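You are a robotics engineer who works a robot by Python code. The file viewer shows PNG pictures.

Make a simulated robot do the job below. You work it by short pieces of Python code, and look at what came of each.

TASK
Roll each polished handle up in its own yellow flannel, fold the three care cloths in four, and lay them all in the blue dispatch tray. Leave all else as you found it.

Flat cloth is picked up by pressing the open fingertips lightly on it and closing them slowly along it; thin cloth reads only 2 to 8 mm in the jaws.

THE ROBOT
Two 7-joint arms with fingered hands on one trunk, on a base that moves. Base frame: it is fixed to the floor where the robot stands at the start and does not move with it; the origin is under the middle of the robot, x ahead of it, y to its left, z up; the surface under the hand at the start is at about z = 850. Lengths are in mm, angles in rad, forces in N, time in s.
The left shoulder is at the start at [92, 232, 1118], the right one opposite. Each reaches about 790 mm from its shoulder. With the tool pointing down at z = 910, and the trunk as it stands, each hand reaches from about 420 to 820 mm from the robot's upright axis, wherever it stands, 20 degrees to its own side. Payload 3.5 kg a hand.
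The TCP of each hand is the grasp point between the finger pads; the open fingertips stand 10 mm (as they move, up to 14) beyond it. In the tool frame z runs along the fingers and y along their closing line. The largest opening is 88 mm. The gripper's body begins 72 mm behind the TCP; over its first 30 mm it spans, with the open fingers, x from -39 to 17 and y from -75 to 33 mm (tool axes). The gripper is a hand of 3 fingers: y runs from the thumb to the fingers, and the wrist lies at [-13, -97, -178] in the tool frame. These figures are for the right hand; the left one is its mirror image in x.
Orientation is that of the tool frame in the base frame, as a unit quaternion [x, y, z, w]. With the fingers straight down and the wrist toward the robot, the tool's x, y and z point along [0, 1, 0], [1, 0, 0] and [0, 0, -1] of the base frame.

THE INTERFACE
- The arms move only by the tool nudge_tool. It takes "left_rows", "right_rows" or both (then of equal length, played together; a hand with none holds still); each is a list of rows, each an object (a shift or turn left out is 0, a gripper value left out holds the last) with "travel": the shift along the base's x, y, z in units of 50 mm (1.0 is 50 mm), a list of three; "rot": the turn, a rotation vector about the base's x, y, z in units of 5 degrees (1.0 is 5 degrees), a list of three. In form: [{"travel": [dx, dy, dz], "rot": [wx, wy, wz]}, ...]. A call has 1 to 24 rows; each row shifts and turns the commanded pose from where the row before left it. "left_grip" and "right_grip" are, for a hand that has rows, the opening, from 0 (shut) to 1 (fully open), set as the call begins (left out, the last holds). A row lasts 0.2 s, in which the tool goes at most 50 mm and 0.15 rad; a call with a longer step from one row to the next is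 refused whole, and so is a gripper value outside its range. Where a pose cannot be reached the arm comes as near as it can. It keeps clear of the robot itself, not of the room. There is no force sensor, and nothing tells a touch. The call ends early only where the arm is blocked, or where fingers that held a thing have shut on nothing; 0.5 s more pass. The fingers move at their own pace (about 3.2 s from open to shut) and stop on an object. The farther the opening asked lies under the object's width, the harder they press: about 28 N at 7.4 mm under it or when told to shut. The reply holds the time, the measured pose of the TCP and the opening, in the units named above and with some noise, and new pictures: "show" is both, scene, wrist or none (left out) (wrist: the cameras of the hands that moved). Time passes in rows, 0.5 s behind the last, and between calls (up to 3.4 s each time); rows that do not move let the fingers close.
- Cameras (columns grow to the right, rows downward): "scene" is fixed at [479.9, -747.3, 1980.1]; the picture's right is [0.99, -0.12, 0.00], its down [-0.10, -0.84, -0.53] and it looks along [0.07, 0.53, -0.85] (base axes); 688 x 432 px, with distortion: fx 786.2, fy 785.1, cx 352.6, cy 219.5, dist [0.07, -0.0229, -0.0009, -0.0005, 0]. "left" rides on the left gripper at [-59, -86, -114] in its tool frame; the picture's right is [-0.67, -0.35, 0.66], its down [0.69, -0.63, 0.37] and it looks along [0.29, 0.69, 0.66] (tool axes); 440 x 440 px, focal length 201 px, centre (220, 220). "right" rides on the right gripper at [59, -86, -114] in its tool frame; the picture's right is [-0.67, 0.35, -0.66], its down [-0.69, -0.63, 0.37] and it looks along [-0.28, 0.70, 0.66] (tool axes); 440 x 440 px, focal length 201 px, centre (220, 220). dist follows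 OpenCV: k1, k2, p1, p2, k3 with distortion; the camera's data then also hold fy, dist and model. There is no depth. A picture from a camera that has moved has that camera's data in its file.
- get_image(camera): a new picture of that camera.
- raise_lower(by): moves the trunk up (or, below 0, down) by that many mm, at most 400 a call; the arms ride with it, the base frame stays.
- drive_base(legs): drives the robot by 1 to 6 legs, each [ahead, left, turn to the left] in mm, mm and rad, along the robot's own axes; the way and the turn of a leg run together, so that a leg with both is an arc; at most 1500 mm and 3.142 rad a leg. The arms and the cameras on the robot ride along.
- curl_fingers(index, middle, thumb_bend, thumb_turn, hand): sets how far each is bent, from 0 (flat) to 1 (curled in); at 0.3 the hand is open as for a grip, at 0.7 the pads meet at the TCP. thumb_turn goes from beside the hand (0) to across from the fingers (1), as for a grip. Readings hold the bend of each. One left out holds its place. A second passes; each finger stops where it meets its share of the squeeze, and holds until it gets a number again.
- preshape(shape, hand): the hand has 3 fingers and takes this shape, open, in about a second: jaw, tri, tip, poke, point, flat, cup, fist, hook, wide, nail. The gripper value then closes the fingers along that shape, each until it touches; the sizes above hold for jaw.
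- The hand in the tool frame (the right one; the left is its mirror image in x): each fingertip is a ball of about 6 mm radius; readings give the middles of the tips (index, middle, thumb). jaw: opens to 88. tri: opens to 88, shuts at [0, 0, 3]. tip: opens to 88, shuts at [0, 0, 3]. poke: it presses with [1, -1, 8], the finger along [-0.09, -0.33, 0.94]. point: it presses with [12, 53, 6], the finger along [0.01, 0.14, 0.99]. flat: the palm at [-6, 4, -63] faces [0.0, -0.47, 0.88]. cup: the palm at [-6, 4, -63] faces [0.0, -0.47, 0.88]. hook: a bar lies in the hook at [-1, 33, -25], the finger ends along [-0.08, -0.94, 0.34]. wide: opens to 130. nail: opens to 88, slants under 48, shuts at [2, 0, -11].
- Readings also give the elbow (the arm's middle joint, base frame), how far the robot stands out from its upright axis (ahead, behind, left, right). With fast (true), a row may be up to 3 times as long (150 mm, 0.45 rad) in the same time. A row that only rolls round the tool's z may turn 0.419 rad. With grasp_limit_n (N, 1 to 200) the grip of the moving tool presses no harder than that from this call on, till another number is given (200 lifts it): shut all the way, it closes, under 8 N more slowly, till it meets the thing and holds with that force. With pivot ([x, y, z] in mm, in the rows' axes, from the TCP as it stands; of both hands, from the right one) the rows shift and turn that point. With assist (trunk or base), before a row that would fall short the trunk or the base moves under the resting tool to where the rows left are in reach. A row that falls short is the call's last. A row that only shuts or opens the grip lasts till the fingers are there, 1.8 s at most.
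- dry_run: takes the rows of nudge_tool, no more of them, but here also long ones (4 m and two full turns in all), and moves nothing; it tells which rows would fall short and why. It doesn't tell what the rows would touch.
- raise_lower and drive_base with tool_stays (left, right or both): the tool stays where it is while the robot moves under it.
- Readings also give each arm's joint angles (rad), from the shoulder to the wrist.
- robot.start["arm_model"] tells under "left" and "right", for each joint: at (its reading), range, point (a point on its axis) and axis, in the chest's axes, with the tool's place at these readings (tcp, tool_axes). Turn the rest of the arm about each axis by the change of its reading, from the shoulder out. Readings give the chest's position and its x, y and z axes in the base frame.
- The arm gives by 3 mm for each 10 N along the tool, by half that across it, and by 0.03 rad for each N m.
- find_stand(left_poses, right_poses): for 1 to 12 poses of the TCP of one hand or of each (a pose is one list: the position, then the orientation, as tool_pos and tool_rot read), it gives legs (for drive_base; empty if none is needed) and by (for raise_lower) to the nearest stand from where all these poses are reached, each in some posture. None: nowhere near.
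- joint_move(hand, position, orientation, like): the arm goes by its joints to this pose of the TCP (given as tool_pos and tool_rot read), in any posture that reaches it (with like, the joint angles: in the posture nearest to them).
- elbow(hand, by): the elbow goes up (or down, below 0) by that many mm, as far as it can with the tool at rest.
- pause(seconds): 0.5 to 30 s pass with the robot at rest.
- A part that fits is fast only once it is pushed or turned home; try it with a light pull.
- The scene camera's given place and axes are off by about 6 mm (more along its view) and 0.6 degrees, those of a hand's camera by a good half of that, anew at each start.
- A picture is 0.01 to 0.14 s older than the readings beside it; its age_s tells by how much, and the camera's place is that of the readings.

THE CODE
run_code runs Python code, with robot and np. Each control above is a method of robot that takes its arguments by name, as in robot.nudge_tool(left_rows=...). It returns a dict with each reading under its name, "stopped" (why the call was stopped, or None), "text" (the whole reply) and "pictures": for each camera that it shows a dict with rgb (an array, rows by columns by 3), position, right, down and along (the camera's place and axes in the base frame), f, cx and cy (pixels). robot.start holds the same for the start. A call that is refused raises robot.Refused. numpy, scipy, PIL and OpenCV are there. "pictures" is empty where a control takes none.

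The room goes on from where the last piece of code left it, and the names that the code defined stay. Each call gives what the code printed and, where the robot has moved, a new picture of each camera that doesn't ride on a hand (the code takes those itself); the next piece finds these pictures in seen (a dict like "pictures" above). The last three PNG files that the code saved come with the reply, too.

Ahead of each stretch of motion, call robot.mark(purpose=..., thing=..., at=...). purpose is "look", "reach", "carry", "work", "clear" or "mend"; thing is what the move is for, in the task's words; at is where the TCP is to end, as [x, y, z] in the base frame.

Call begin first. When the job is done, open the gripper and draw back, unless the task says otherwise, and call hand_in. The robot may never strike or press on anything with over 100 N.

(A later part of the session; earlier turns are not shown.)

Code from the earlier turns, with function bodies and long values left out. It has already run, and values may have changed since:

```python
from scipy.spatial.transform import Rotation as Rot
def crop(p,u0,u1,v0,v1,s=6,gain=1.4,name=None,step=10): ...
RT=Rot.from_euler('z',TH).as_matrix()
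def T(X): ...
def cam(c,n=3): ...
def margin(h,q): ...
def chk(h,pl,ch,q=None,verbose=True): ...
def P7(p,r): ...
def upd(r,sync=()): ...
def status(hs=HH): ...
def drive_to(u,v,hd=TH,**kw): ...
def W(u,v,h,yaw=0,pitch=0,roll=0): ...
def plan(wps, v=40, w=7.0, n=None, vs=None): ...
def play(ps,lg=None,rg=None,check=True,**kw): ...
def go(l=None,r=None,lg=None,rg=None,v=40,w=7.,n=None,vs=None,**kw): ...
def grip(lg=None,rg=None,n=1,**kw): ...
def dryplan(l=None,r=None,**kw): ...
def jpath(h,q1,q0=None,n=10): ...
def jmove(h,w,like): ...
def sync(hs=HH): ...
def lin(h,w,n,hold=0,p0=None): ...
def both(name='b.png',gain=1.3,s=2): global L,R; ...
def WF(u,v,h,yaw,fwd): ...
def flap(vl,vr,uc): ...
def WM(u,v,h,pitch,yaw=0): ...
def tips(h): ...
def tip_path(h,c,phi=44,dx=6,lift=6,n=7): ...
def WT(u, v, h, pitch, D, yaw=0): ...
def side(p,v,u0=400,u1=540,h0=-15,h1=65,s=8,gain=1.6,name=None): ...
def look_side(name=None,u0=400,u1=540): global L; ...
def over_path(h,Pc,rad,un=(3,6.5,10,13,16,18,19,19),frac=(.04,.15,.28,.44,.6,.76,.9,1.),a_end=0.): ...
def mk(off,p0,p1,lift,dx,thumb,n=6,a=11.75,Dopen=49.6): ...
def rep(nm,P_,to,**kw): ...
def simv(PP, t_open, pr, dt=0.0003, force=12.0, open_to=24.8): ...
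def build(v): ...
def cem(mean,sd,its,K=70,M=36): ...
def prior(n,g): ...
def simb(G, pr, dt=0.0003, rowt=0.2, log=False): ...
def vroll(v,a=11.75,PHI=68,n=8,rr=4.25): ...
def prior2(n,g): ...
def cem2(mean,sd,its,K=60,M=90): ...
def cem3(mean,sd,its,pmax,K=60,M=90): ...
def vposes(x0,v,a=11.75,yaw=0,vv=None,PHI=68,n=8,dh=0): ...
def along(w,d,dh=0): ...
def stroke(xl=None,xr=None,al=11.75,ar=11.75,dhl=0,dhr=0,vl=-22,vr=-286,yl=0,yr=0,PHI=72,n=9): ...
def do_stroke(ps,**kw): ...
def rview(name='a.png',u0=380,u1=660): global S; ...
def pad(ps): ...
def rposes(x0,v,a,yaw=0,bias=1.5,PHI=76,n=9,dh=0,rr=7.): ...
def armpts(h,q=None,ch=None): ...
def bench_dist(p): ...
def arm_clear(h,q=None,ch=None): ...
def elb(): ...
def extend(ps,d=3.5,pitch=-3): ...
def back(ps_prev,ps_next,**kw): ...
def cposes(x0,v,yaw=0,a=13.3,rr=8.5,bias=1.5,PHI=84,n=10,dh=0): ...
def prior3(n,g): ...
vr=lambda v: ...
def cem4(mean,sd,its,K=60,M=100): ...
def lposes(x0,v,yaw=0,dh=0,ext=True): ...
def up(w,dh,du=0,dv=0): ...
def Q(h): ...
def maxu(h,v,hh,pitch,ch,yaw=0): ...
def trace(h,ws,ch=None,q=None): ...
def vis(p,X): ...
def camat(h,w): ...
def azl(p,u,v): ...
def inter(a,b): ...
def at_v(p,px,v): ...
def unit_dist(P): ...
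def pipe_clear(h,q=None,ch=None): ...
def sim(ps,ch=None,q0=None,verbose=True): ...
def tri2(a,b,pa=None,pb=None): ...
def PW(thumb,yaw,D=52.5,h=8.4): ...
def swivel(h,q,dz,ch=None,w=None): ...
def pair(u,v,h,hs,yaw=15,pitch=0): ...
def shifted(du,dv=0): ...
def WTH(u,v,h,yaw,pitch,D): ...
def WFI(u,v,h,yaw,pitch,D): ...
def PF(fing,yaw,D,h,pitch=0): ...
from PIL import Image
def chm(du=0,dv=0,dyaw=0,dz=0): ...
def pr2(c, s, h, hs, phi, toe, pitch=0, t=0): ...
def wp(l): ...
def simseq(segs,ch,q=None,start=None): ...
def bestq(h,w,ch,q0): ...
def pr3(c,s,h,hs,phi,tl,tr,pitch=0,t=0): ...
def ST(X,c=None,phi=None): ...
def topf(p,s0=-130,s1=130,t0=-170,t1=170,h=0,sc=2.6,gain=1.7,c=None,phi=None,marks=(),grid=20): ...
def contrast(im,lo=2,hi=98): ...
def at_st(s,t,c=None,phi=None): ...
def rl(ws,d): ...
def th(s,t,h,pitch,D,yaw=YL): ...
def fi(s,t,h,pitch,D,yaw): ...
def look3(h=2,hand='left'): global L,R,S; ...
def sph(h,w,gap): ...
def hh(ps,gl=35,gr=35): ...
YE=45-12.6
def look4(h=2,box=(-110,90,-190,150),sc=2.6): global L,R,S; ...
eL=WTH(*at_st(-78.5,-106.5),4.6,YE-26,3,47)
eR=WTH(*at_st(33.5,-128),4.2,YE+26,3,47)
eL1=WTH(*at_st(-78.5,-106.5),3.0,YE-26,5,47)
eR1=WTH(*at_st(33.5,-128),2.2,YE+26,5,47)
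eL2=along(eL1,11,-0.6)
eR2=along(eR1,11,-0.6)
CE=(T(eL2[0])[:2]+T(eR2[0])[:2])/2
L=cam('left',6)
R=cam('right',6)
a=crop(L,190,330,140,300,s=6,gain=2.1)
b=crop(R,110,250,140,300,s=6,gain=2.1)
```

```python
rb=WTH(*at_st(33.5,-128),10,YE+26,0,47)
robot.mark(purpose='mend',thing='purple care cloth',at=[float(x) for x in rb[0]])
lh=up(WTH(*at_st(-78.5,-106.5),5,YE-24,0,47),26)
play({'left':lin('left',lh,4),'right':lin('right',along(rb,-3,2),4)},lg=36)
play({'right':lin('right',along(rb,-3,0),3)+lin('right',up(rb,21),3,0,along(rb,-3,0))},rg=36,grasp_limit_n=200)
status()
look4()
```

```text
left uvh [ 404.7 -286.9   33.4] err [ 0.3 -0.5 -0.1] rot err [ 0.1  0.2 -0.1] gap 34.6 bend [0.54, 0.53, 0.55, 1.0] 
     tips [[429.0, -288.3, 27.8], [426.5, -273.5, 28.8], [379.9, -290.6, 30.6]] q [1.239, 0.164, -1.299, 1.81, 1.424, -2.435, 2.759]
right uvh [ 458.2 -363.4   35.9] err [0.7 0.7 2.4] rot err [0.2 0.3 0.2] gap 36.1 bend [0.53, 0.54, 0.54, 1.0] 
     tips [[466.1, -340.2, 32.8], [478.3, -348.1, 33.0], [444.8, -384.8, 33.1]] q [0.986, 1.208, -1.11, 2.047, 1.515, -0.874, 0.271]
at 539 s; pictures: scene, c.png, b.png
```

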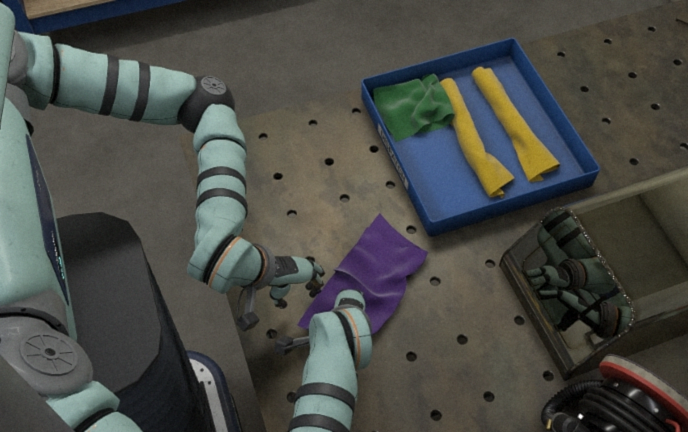

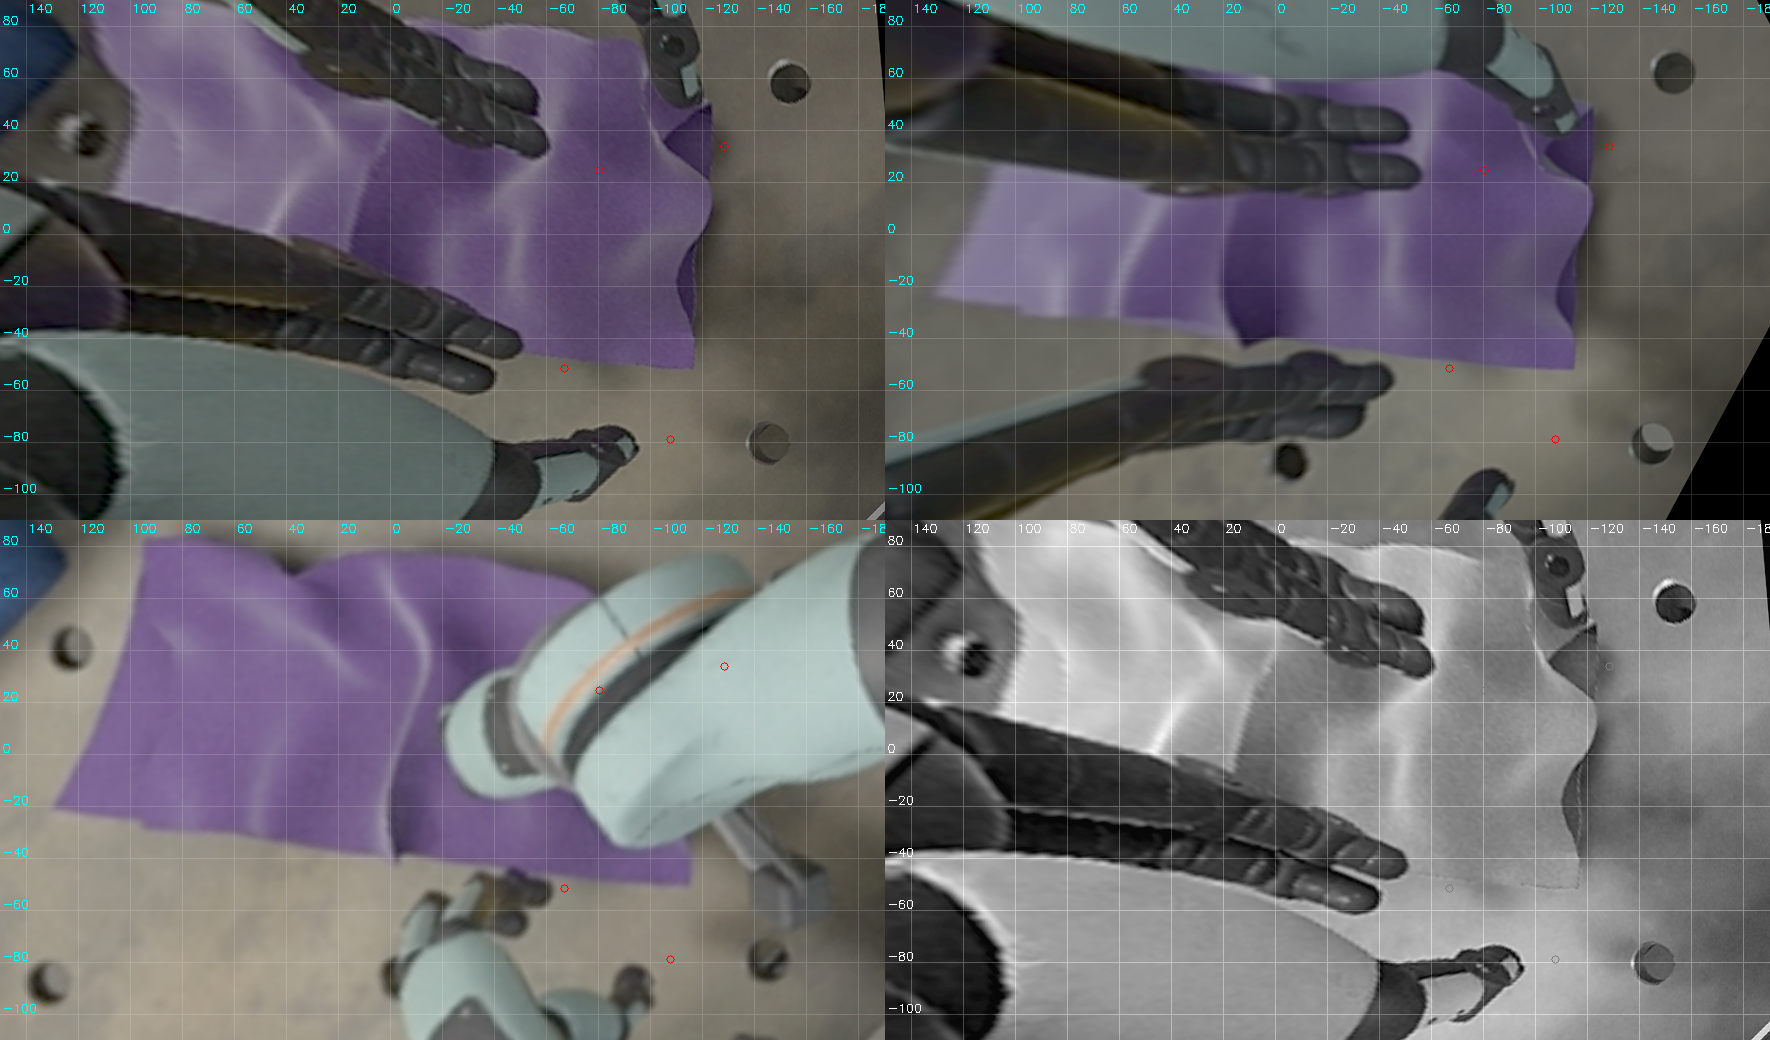

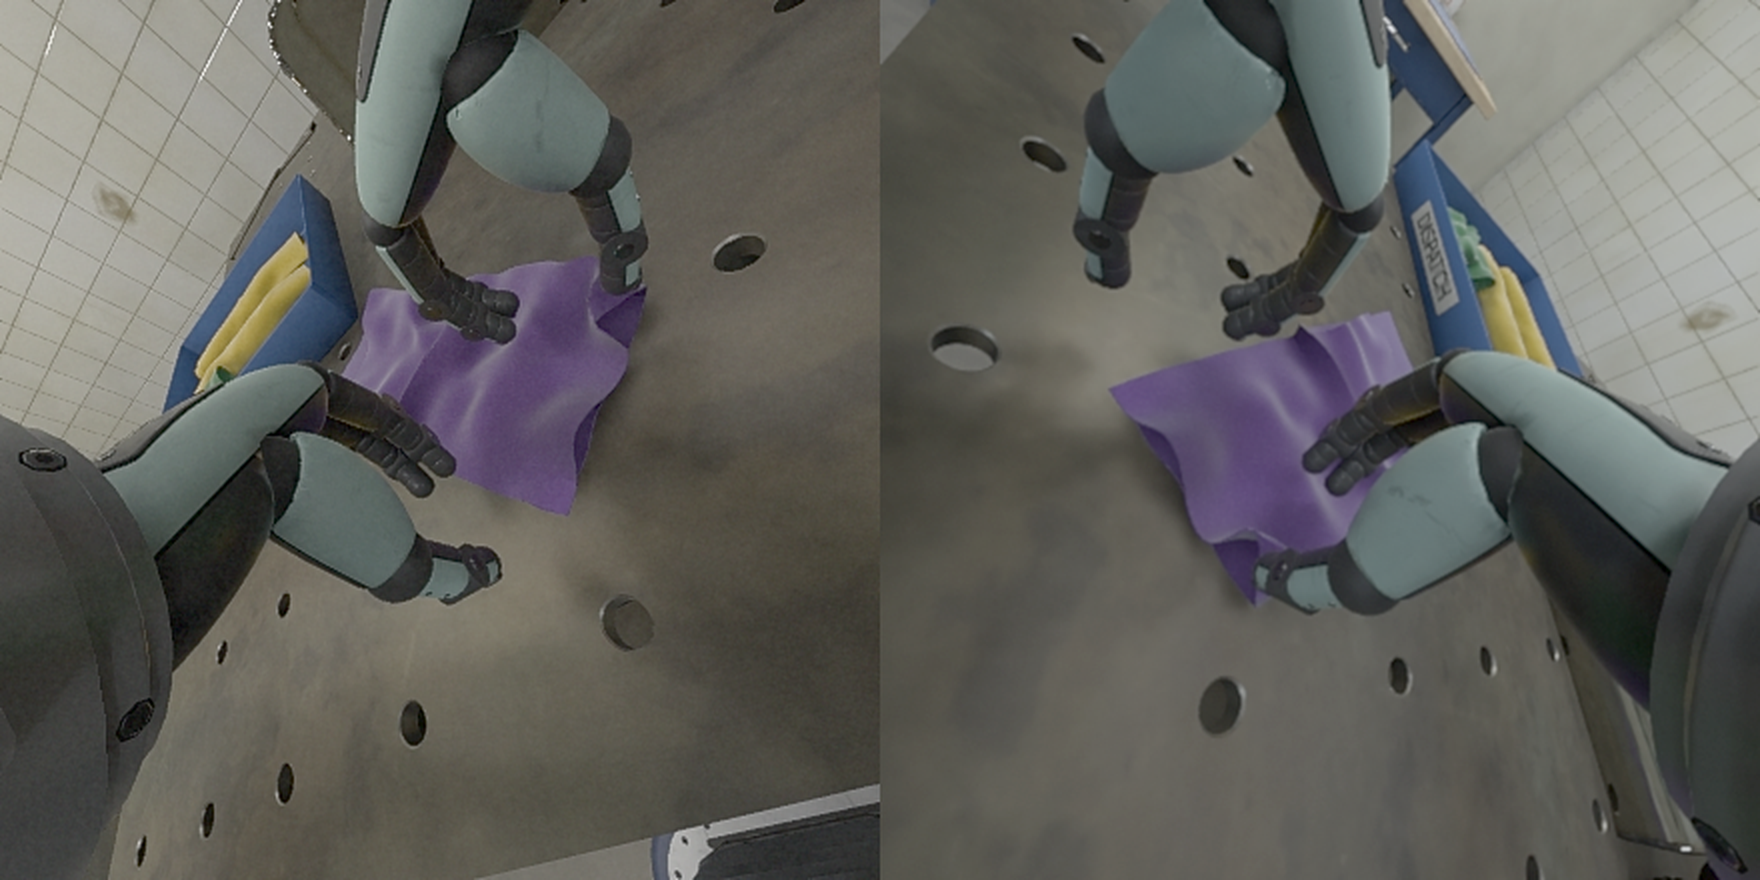

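```python
a=crop(L,220,340,115,270,s=6,gain=2.0);b=crop(R,105,225,165,320,s=6,gain=2.0)
Image.fromarray(np.hstack([a,b])).save('a.png')
for n,x,y in [('hem',(285,257.5),(114.5,194.5)),('fold',(323.5,143),(189,302.5)),('tent',(298,160),(185,265))]:
    r_=tri2(x,y);print(n,ST(r_[0]),r_[1])
```

```text
hem [ -51.1 -116.3    2.4] 1.4
fold [  48.9 -123.3    4.2] 1.4
tent [  21.4 -117.1   23.1] 0.7
at 539 s; pictures: a.png
```

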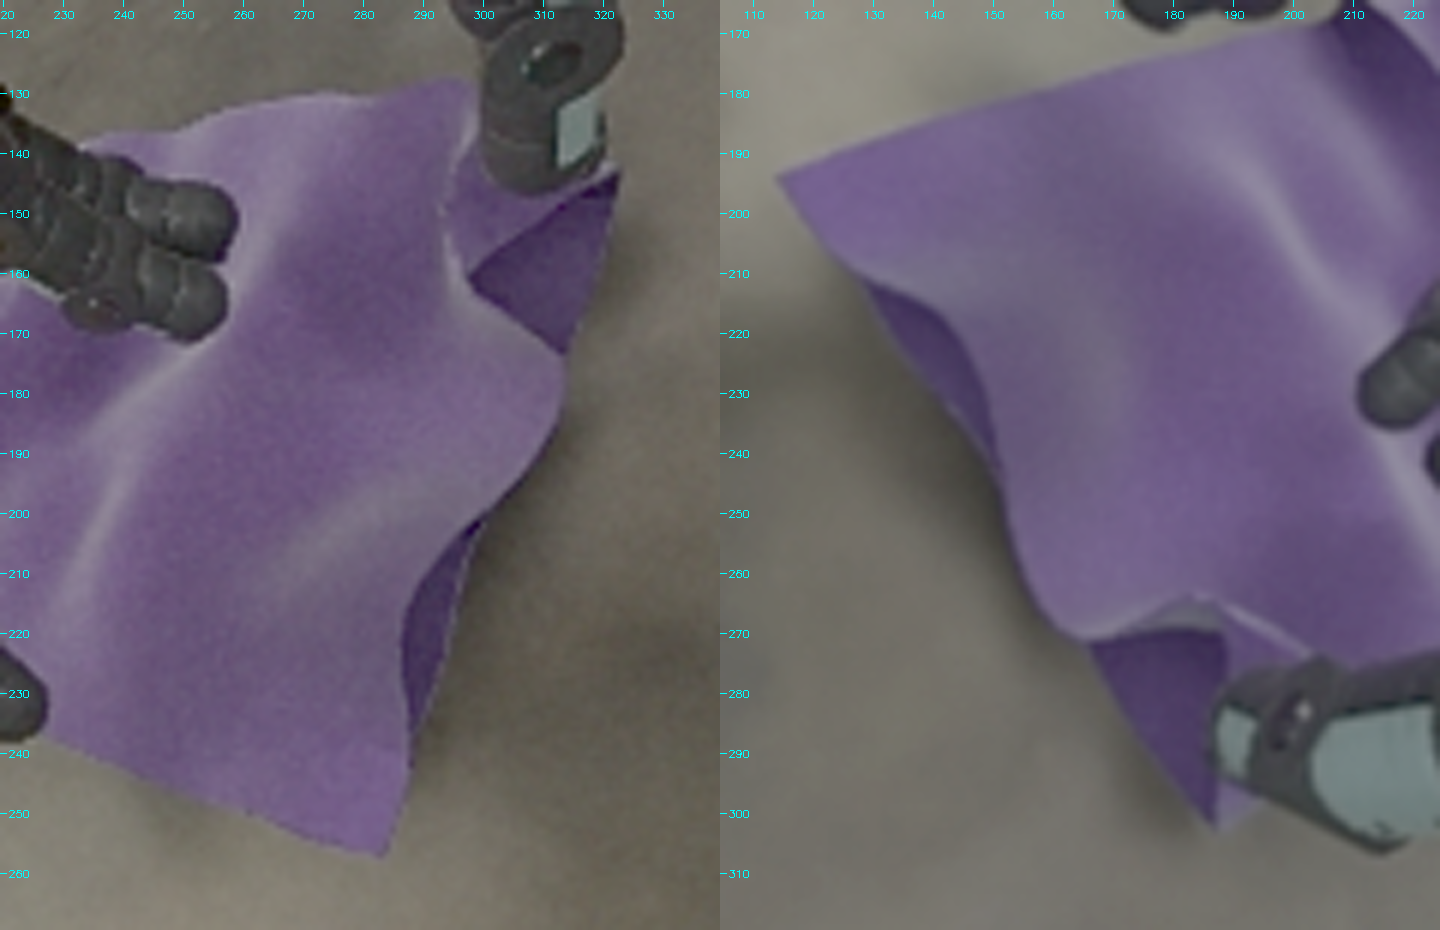

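```python
def lean(w,h,d): return (w[0],w[1]*Rot.from_euler('y',(-1 if h=='left' else 1)*d,degrees=True))
def dst(w,ds,dt,dh=0): return (w[0]+RT@np.array([*(at_st(ds,dt)-at_st(0,0)),dh]),w[1])
eL1=lean(WTH(*at_st(-46,-121),4.6,14,-0.5,49),'left',3);eR1=lean(WTH(*at_st(46,-127.5),3.6,65,-0.5,49),'right',3)
eL2=dst(along(eL1,14,0),-8,0);eR2=dst(along(eR1,14,0),9,0)
print(ST(T(eL1[0])),ST(T(eR1[0])),ST(T(eL2[0])),ST(T(eR2[0])))
ps=plan(wp([(up(eL1,17),up(eR1,17)),(eL1,eR1)]),vs=[18,9]);sim(ps);print(hh(ps),hh({'left':[eL2],'right':[eR2]},0,0))
robot.mark(purpose='reach',thing='purple care cloth',at=[float(x) for x in eL1[0]])
play(ps)
status()
both('a.png',gain=1.7)
```

```text
[ -33.4 -100.     6.9] [  37.6 -104.5    5.9] [-34.2 -88.    6.9] [ 41.8 -91.3   5.9]
left 5 err 0 margin 0.25 bench 176 pipe 481 dq 0.08 q [ 1.23  0.06 -1.32  1.6   1.27 -2.27  2.72] elbow [340. -32. 185.]
right 5 err 0 margin 0.53 bench 184 pipe 121 dq 0.16 q [ 0.96  1.15 -1.13  1.88  1.74 -0.86 -0.08] elbow [ 259. -673.  256.]
(np.float64(6.9), 2, 0, 0) (np.float64(11.9), 0, 0, 0)
left uvh [ 418.4 -317.3   10.1] err [ 0.7 -0.2  3.2] rot err [ 0.1 -0.3  0.1] gap 34.9 bend [0.54, 0.55, 0.55, 1.0] 
     tips [[441.7, -316.9, 6.5], [439.1, -302.6, 6.4], [394.1, -323.6, 7.3]] q [1.222, 0.063, -1.309, 1.616, 1.278, -2.3, 2.735]
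right uvh [ 464.6 -369.8   10.1] err [-0.1  0.6  4.2] rot err [0.4 0.2 0.1] gap 36.4 bend [0.53, 0.54, 0.54, 1.0] 
     tips [[469.7, -345.8, 7.1], [482.7, -352.2, 6.6], [453.6, -392.5, 7.4]] q [0.962, 1.155, -1.119, 1.895, 1.745, -0.862, -0.073]
at 540 s; pictures: scene, a.png
```

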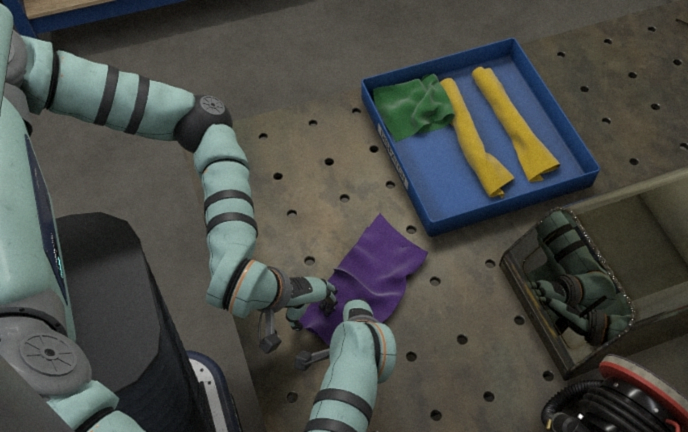

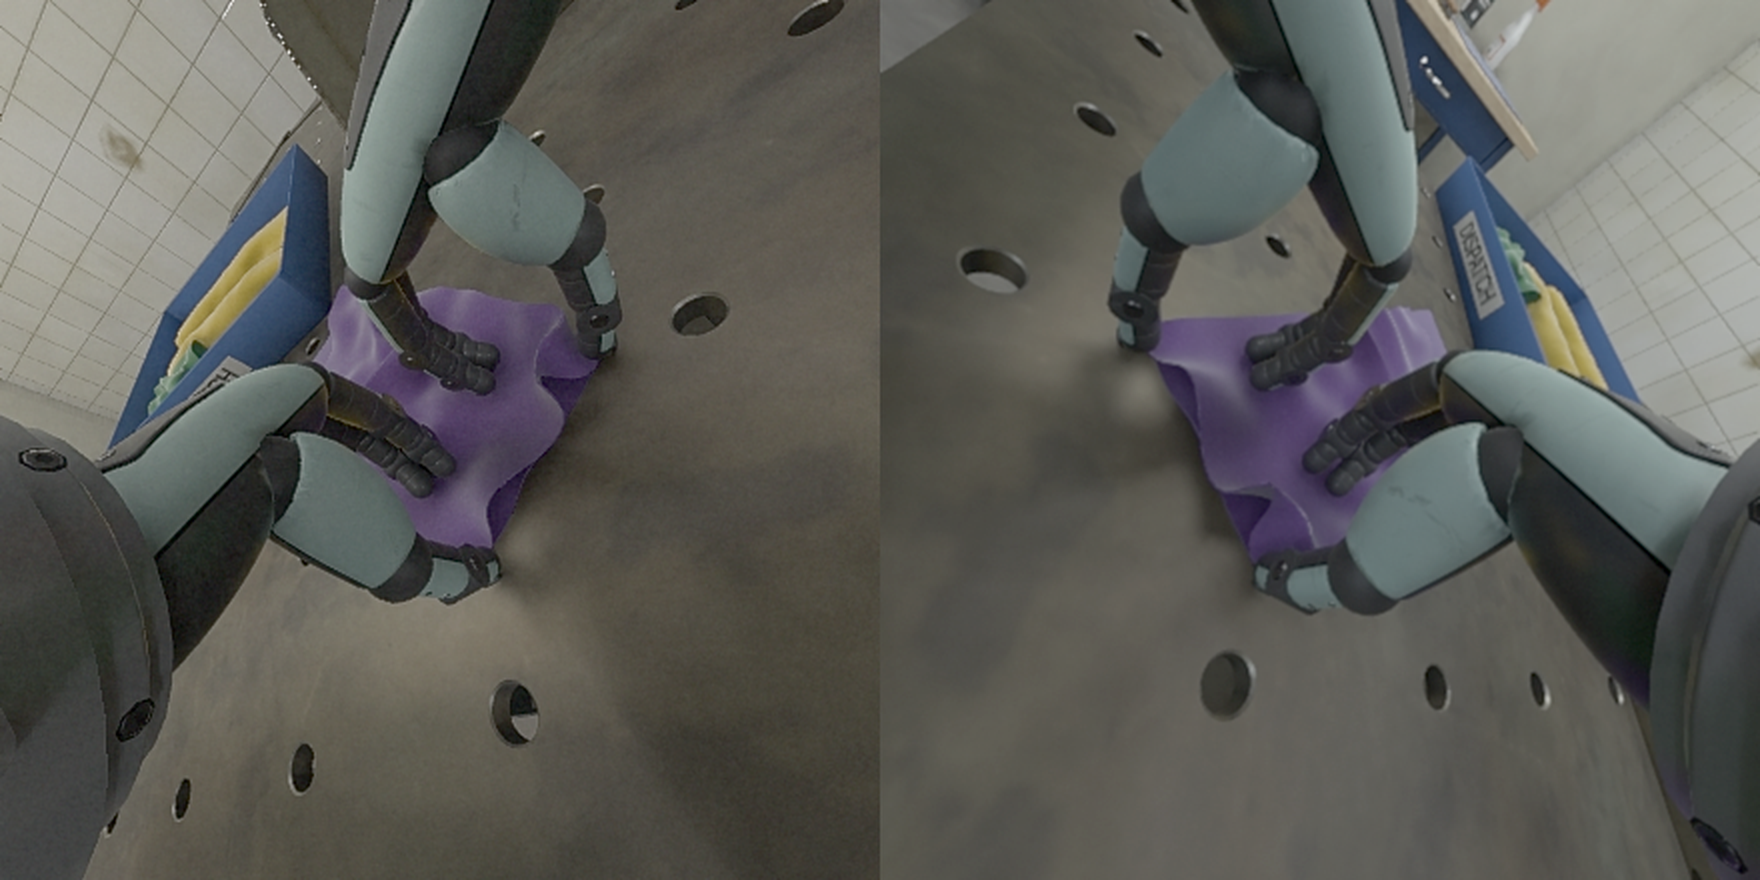

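```python
play({'left':lin('left',eL2,7,2),'right':lin('right',eR2,7,2)},lg=0,rg=0,grasp_limit_n=24)
status()
both('a.png',gain=1.7)
CE=(T(eL2[0])[:2]+T(eR2[0])[:2])/2;YE=41
a=rl(pr3(CE,8,50,40,YE,27,25,-3),4)
robot.mark(purpose='carry',thing='purple care cloth',at=[float(x) for x in a[0][0]])
play(plan(wp([a]),v=14))
status()
both('b.png',gain=1.7)
```

```text
left uvh [ 425.7 -309.1   10.4] err [ 0.1 -1.   3.5] rot err [-0.2 -0.1  0.1] gap 0.0 bend [0.66, 0.7, 0.7, 1.0] 
     tips [[436.4, -310.7, 6.9], [430.0, -299.4, 7.1], [424.0, -310.8, 7.8]] q [1.218, 0.094, -1.3, 1.63, 1.264, -2.272, 2.702]
right uvh [ 476.4 -361.9   11.6] err [-0.7  2.2  5.7] rot err [0.4 0.3 0.1] gap 0.0 bend [0.7, 0.7, 0.7, 1.0] 
     tips [[471.5, -359.2, 9.1], [488.4, -363.0, 7.9], [473.3, -370.4, 8.4]] q [0.99, 1.115, -1.122, 1.845, 1.766, -0.887, -0.079]
left uvh [ 431.7 -301.8   51.1] err [ 0.5 -1.2  1.1] rot err [-0.2  0.  -0.1] gap 0.0 bend [0.66, 0.71, 0.7, 1.0] 
     tips [[442.2, -303.6, 47.2], [433.7, -292.1, 48.4], [430.0, -304.2, 49.0]] q [1.262, 0.147, -1.206, 1.712, 1.417, -2.363, 2.733]
right uvh [ 483.6 -359.9   52.4] err [-0.   1.2  2.4] rot err [0.5 0.1 0.1] gap 0.0 bend [0.7, 0.71, 0.7, 1.0] 
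     tips [[479.4, -355.7, 49.8], [495.4, -360.5, 47.9], [480.1, -368.3, 50.5]] q [1.1, 1.134, -1.117, 1.855, 1.883, -1.012, -0.016]
at 545 s; pictures: scene, a.png, b.png
```

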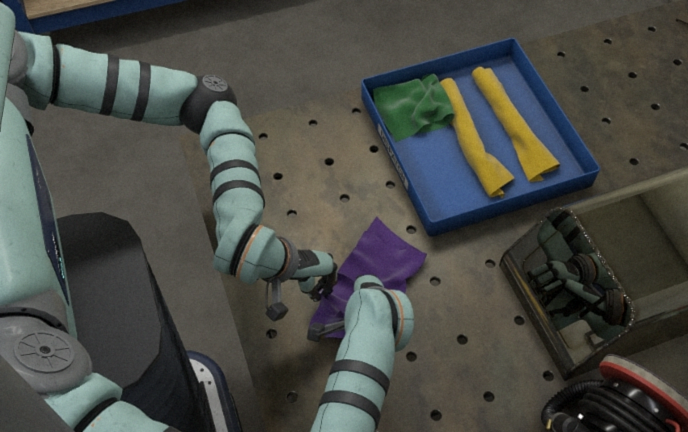

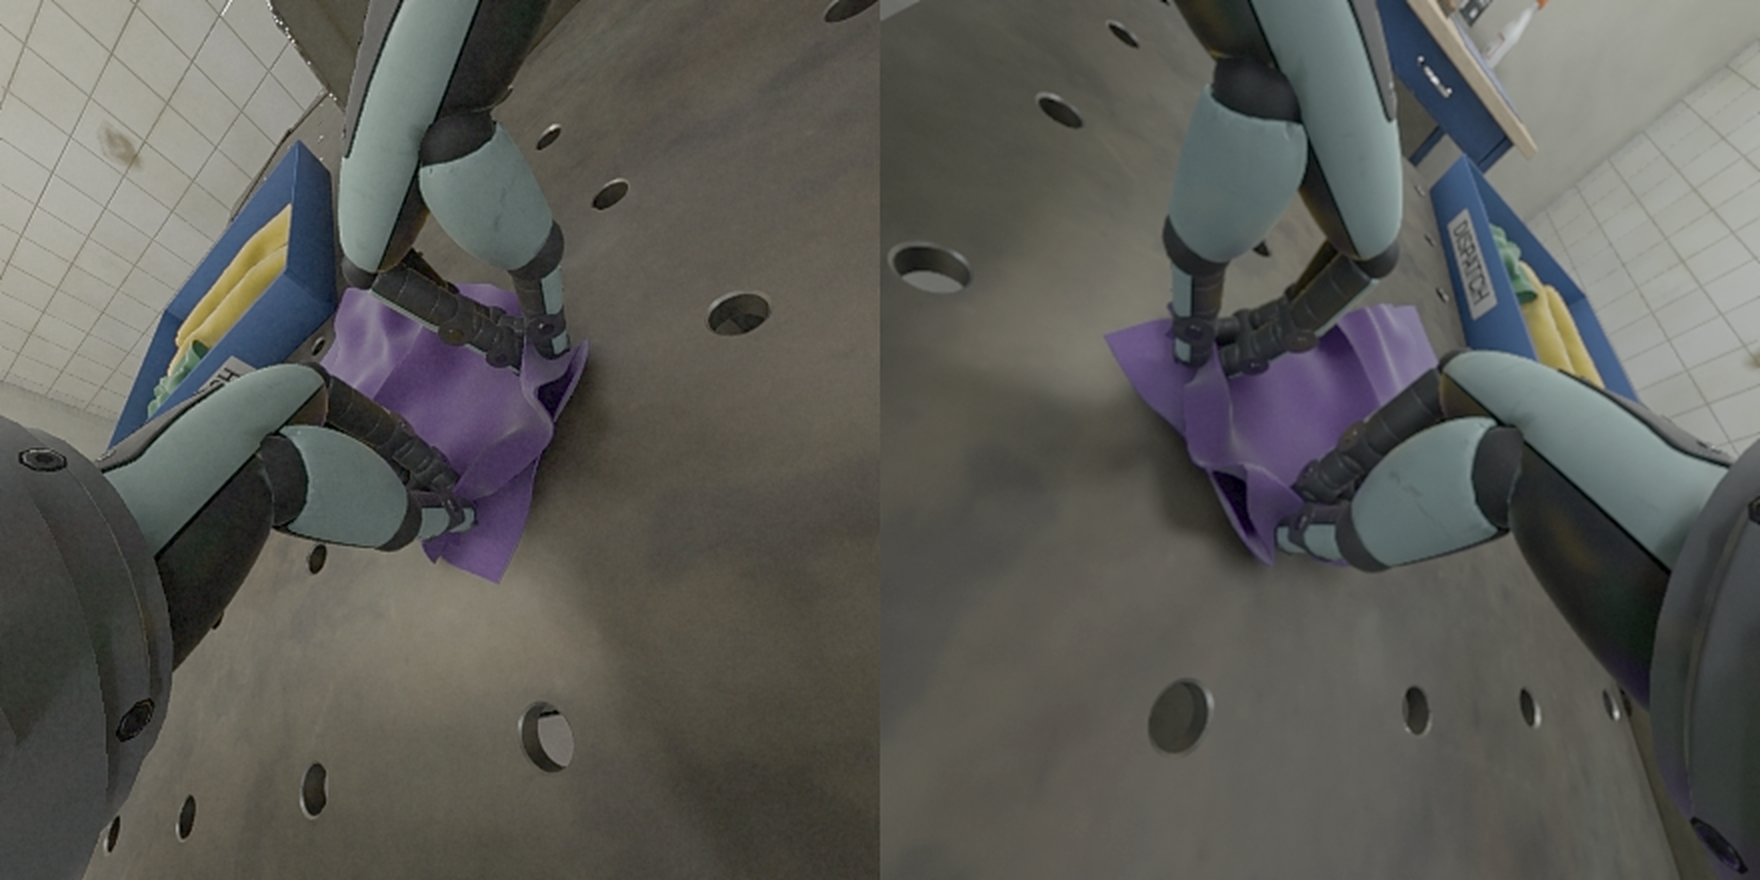

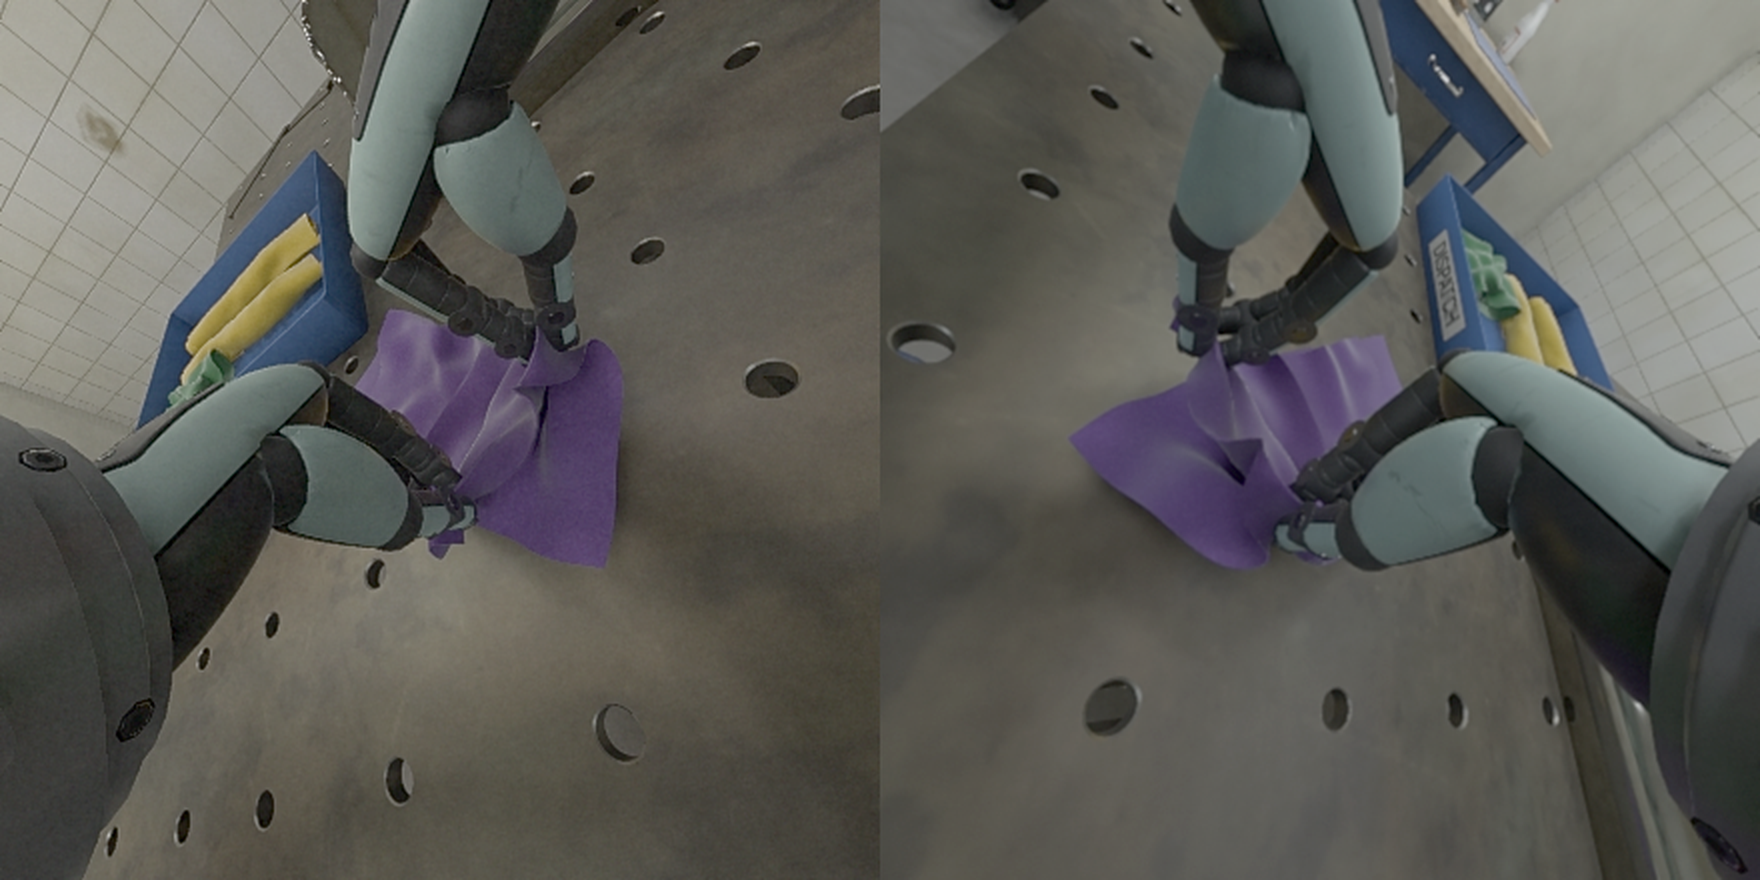

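```python
L=cam('left',6);R=cam('right',6)
a=crop(L,190,330,140,300,s=6,gain=2.1);b=crop(R,85,245,140,300,s=6,gain=2.1)
Image.fromarray(np.hstack([a,b])).save('a.png')
r_=tri2((302.5,283),(95,220));print(ST(r_[0]),r_[1])
print([ST(t) for t in tips('left')],[ST(t) for t in tips('right')])
```

```text
[ -29.3 -121.3   -0.2] 0.5
[array([-32.7, -72. ,  47.8]), array([-33.8, -82.2,  49. ])] [array([ 44.9, -79.7,  48.8]), array([ 47. , -92. ,  50.5])]
at 549 s; pictures: a.png
```

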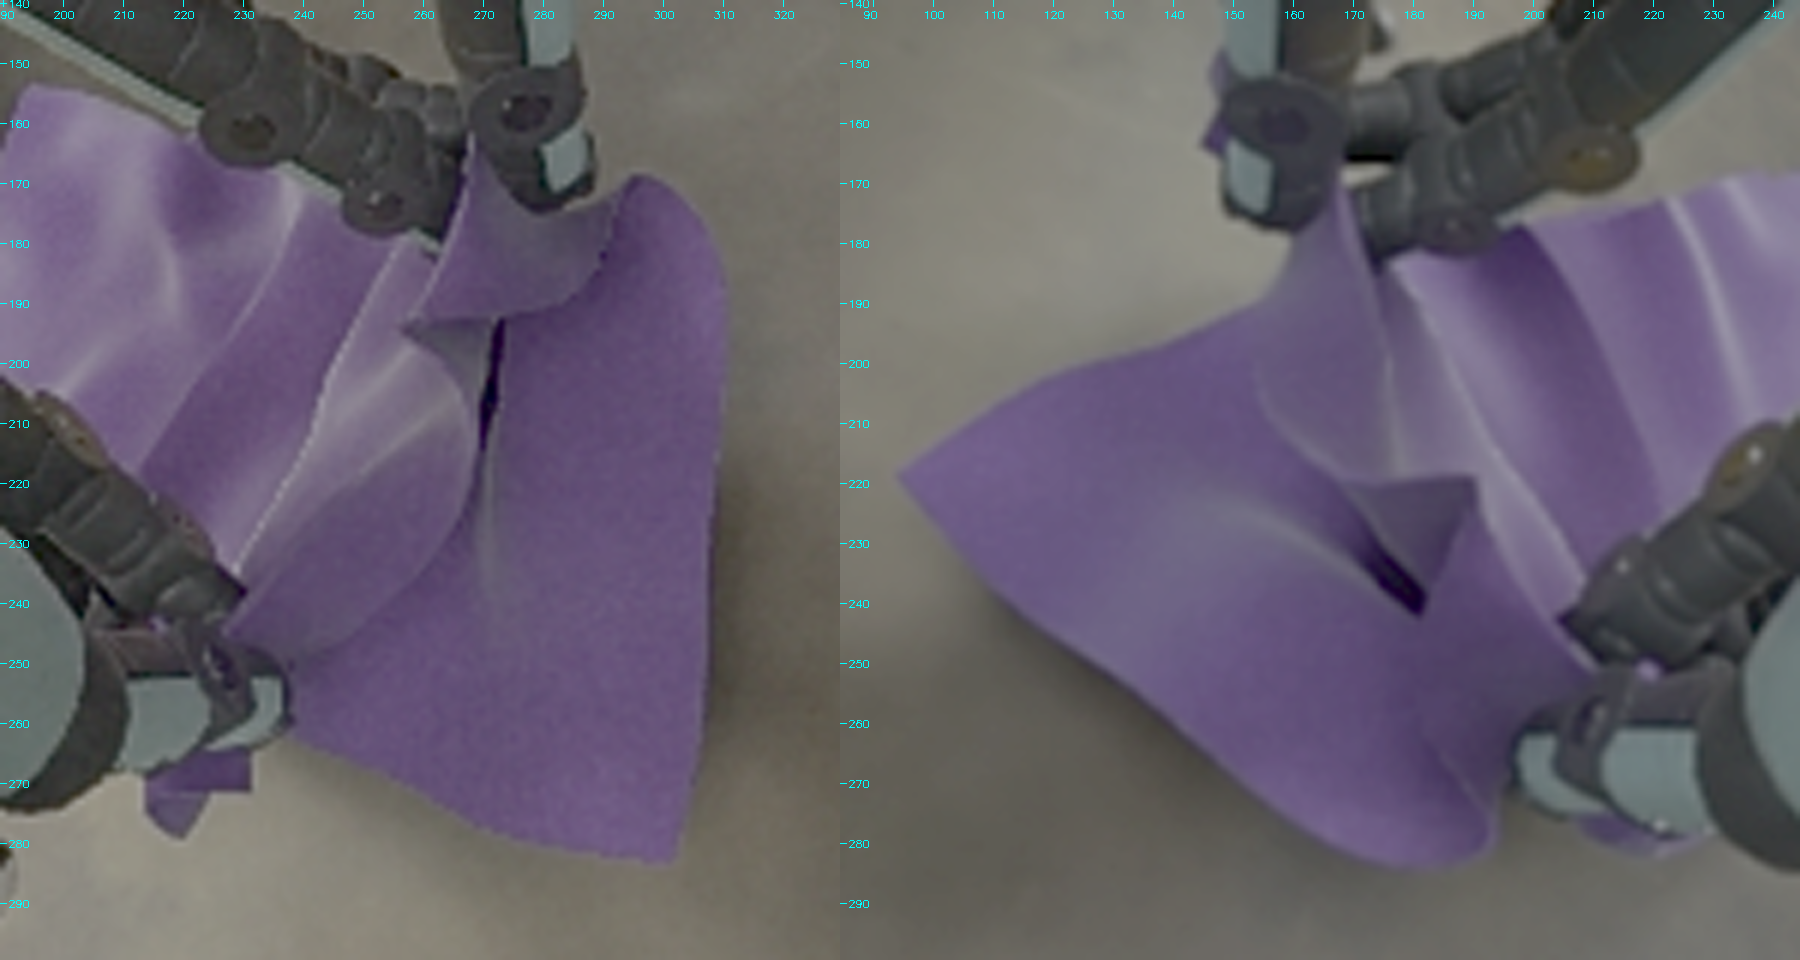

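```python
FP=(1.5,-77)
la=fi(*FP,4.2,-10,13,12);lb=fi(*FP,4.2,-15,49,12)
ra=lean(W(*at_st(84,-90),15,66,0),'right',4)
ps=plan(wp([(up(la,14),up(ra,12)),(la,ra)]),vs=[16,9]);sim(ps);print(hh(ps,0,0),hh({'left':[lb],'right':[ra]},36,0))
robot.mark(purpose='mend',thing='purple care cloth',at=[float(x) for x in la[0]])
play(ps)
play({'left':lin('left',lb,7,1)},lg=36,grasp_limit_n=200)
status()
look4(box=(-80,120,-190,150))
```

```text
left 6 err 0 margin 0.36 bench 193 pipe 473 dq 0.11 q [ 1.28  0.04 -1.22  1.37  1.33 -2.06  2.39] elbow [346. -43. 202.]
right 6 err 0 margin 0.70 bench 192 pipe 134 dq 0.09 q [ 0.97  1.1  -1.05  1.67  1.97 -0.98 -0.29] elbow [ 269. -663.  251.]
(np.float64(16.1), 1, 0, 0) (np.float64(19.2), 0, 0, 0)
left uvh [ 438.1 -331.2   17. ] err [ 2.  -0.9  4. ] rot err [-0.  -0.8  0.1] gap 37.0 bend [0.51, 0.53, 0.54, 1.0] 
     tips [[463.8, -331.7, 6.6], [458.6, -316.4, 6.9], [413.6, -336.3, 20.0]] q [1.257, 0.031, -1.148, 1.41, 1.403, -2.154, 2.419]
right uvh [ 507.7 -391.9   17.7] err [-0.1  1.1  2.7] rot err [0.  0.3 0.3] gap 0.0 bend [0.7, 0.71, 0.7, 1.0] 
     tips [[503.7, -387.0, 14.1], [519.6, -392.4, 13.4], [504.5, -399.7, 14.5]] q [1.009, 1.117, -1.091, 1.691, 1.983, -0.955, -0.291]
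at 553 s; pictures: scene, c.png, b.png
```

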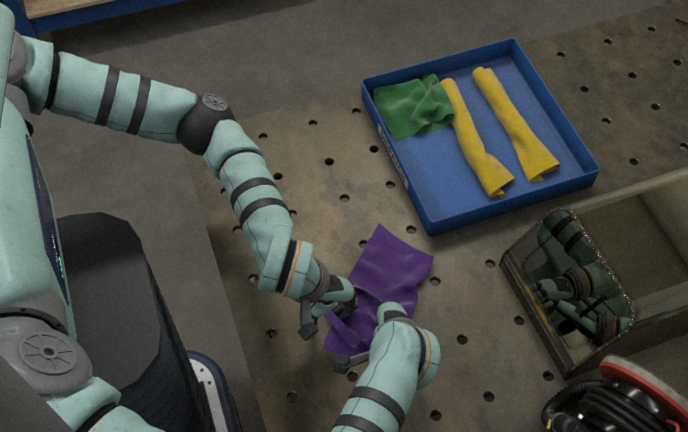

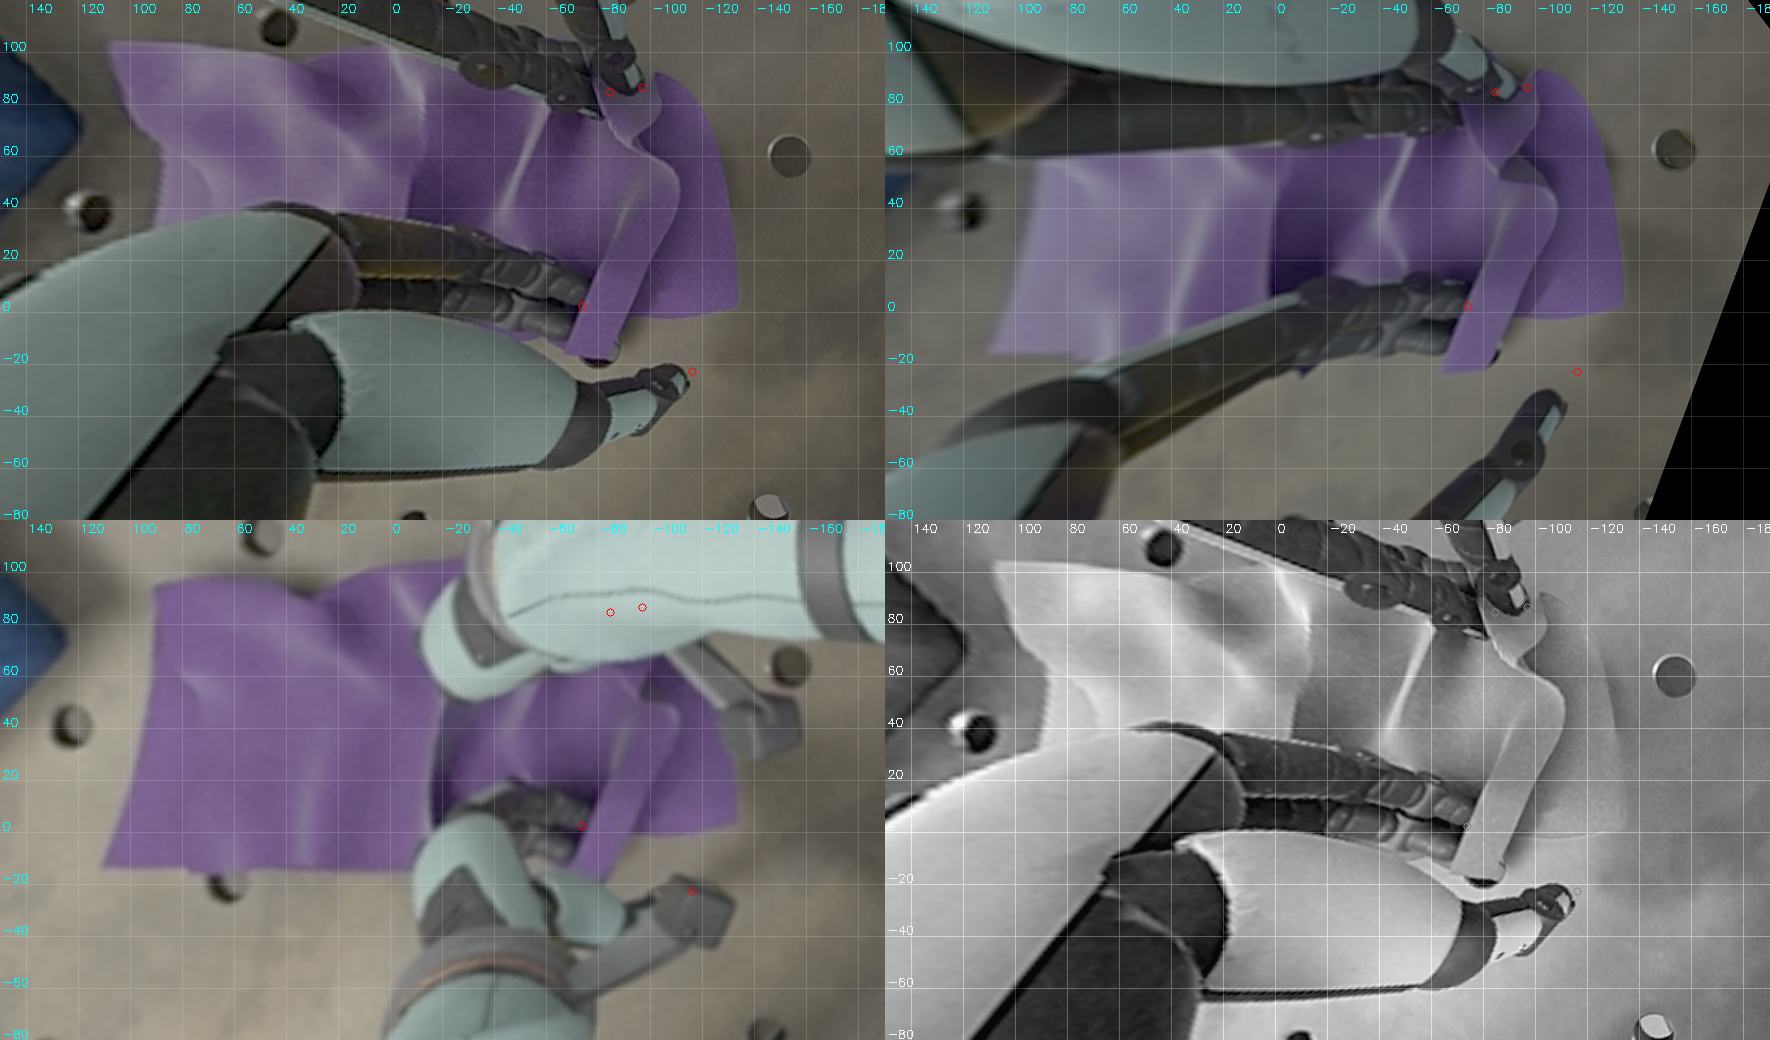

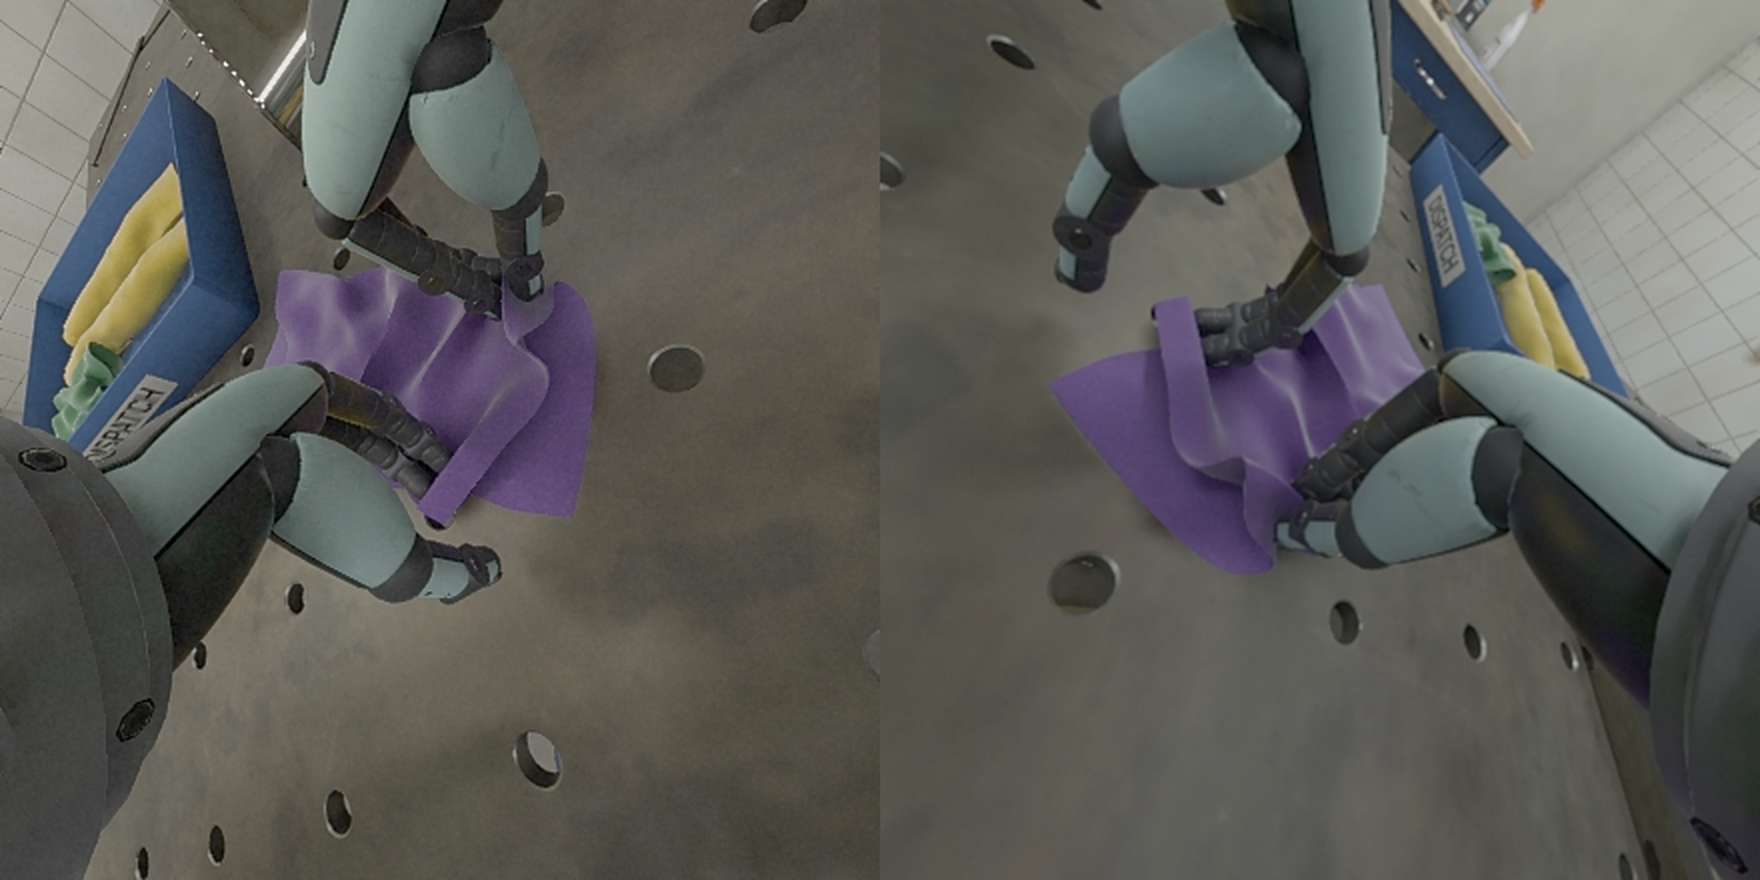

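```python
lb2=fi(9,-88,4.2,-13,49,28)
ra2=lean(W(*at_st(83,-123),15,58,0),'right',9)
ps=plan(wp([(lb2,ra2)]),v=9,w=4);sim(ps);print(hh(ps,36,0))
robot.mark(purpose='mend',thing='purple care cloth',at=[float(x) for x in lb2[0]])
play(ps)
status()
look4(box=(-60,140,-210,130))
```

```text
left 6 err 0 margin 0.28 bench 191 pipe 437 dq 0.07 q [ 1.35 -0.07 -1.22  1.23  1.5  -2.19  2.73] elbow [338. -80. 215.]
right 6 err 0 margin 0.76 bench 189 pipe 115 dq 0.02 q [ 0.92  1.21 -1.06  1.76  1.99 -0.9  -0.2 ] elbow [ 244. -685.  263.]
(np.float64(-3.5), 5, 0, 0)
left uvh [ 436.1 -349.3   15.1] err [0.6 0.2 3. ] rot err [ 0.  -0.3 -0.1] gap 34.8 bend [0.55, 0.54, 0.55, 1.0] 
     tips [[456.6, -344.7, 7.5], [451.8, -330.6, 7.0], [415.5, -360.6, 17.2]] q [1.377, -0.052, -1.246, 1.258, 1.538, -2.18, 2.752]
right uvh [ 483.4 -414.7   17.7] err [-0.3  1.   2.7] rot err [-0.  -0.   0.1] gap 0.0 bend [0.7, 0.71, 0.7, 1.0] 
     tips [[480.0, -409.2, 14.6], [494.9, -416.6, 12.5], [479.0, -421.8, 14.5]] q [0.944, 1.223, -1.084, 1.78, 1.986, -0.88, -0.187]
at 554 s; pictures: scene, c.png, b.png
```

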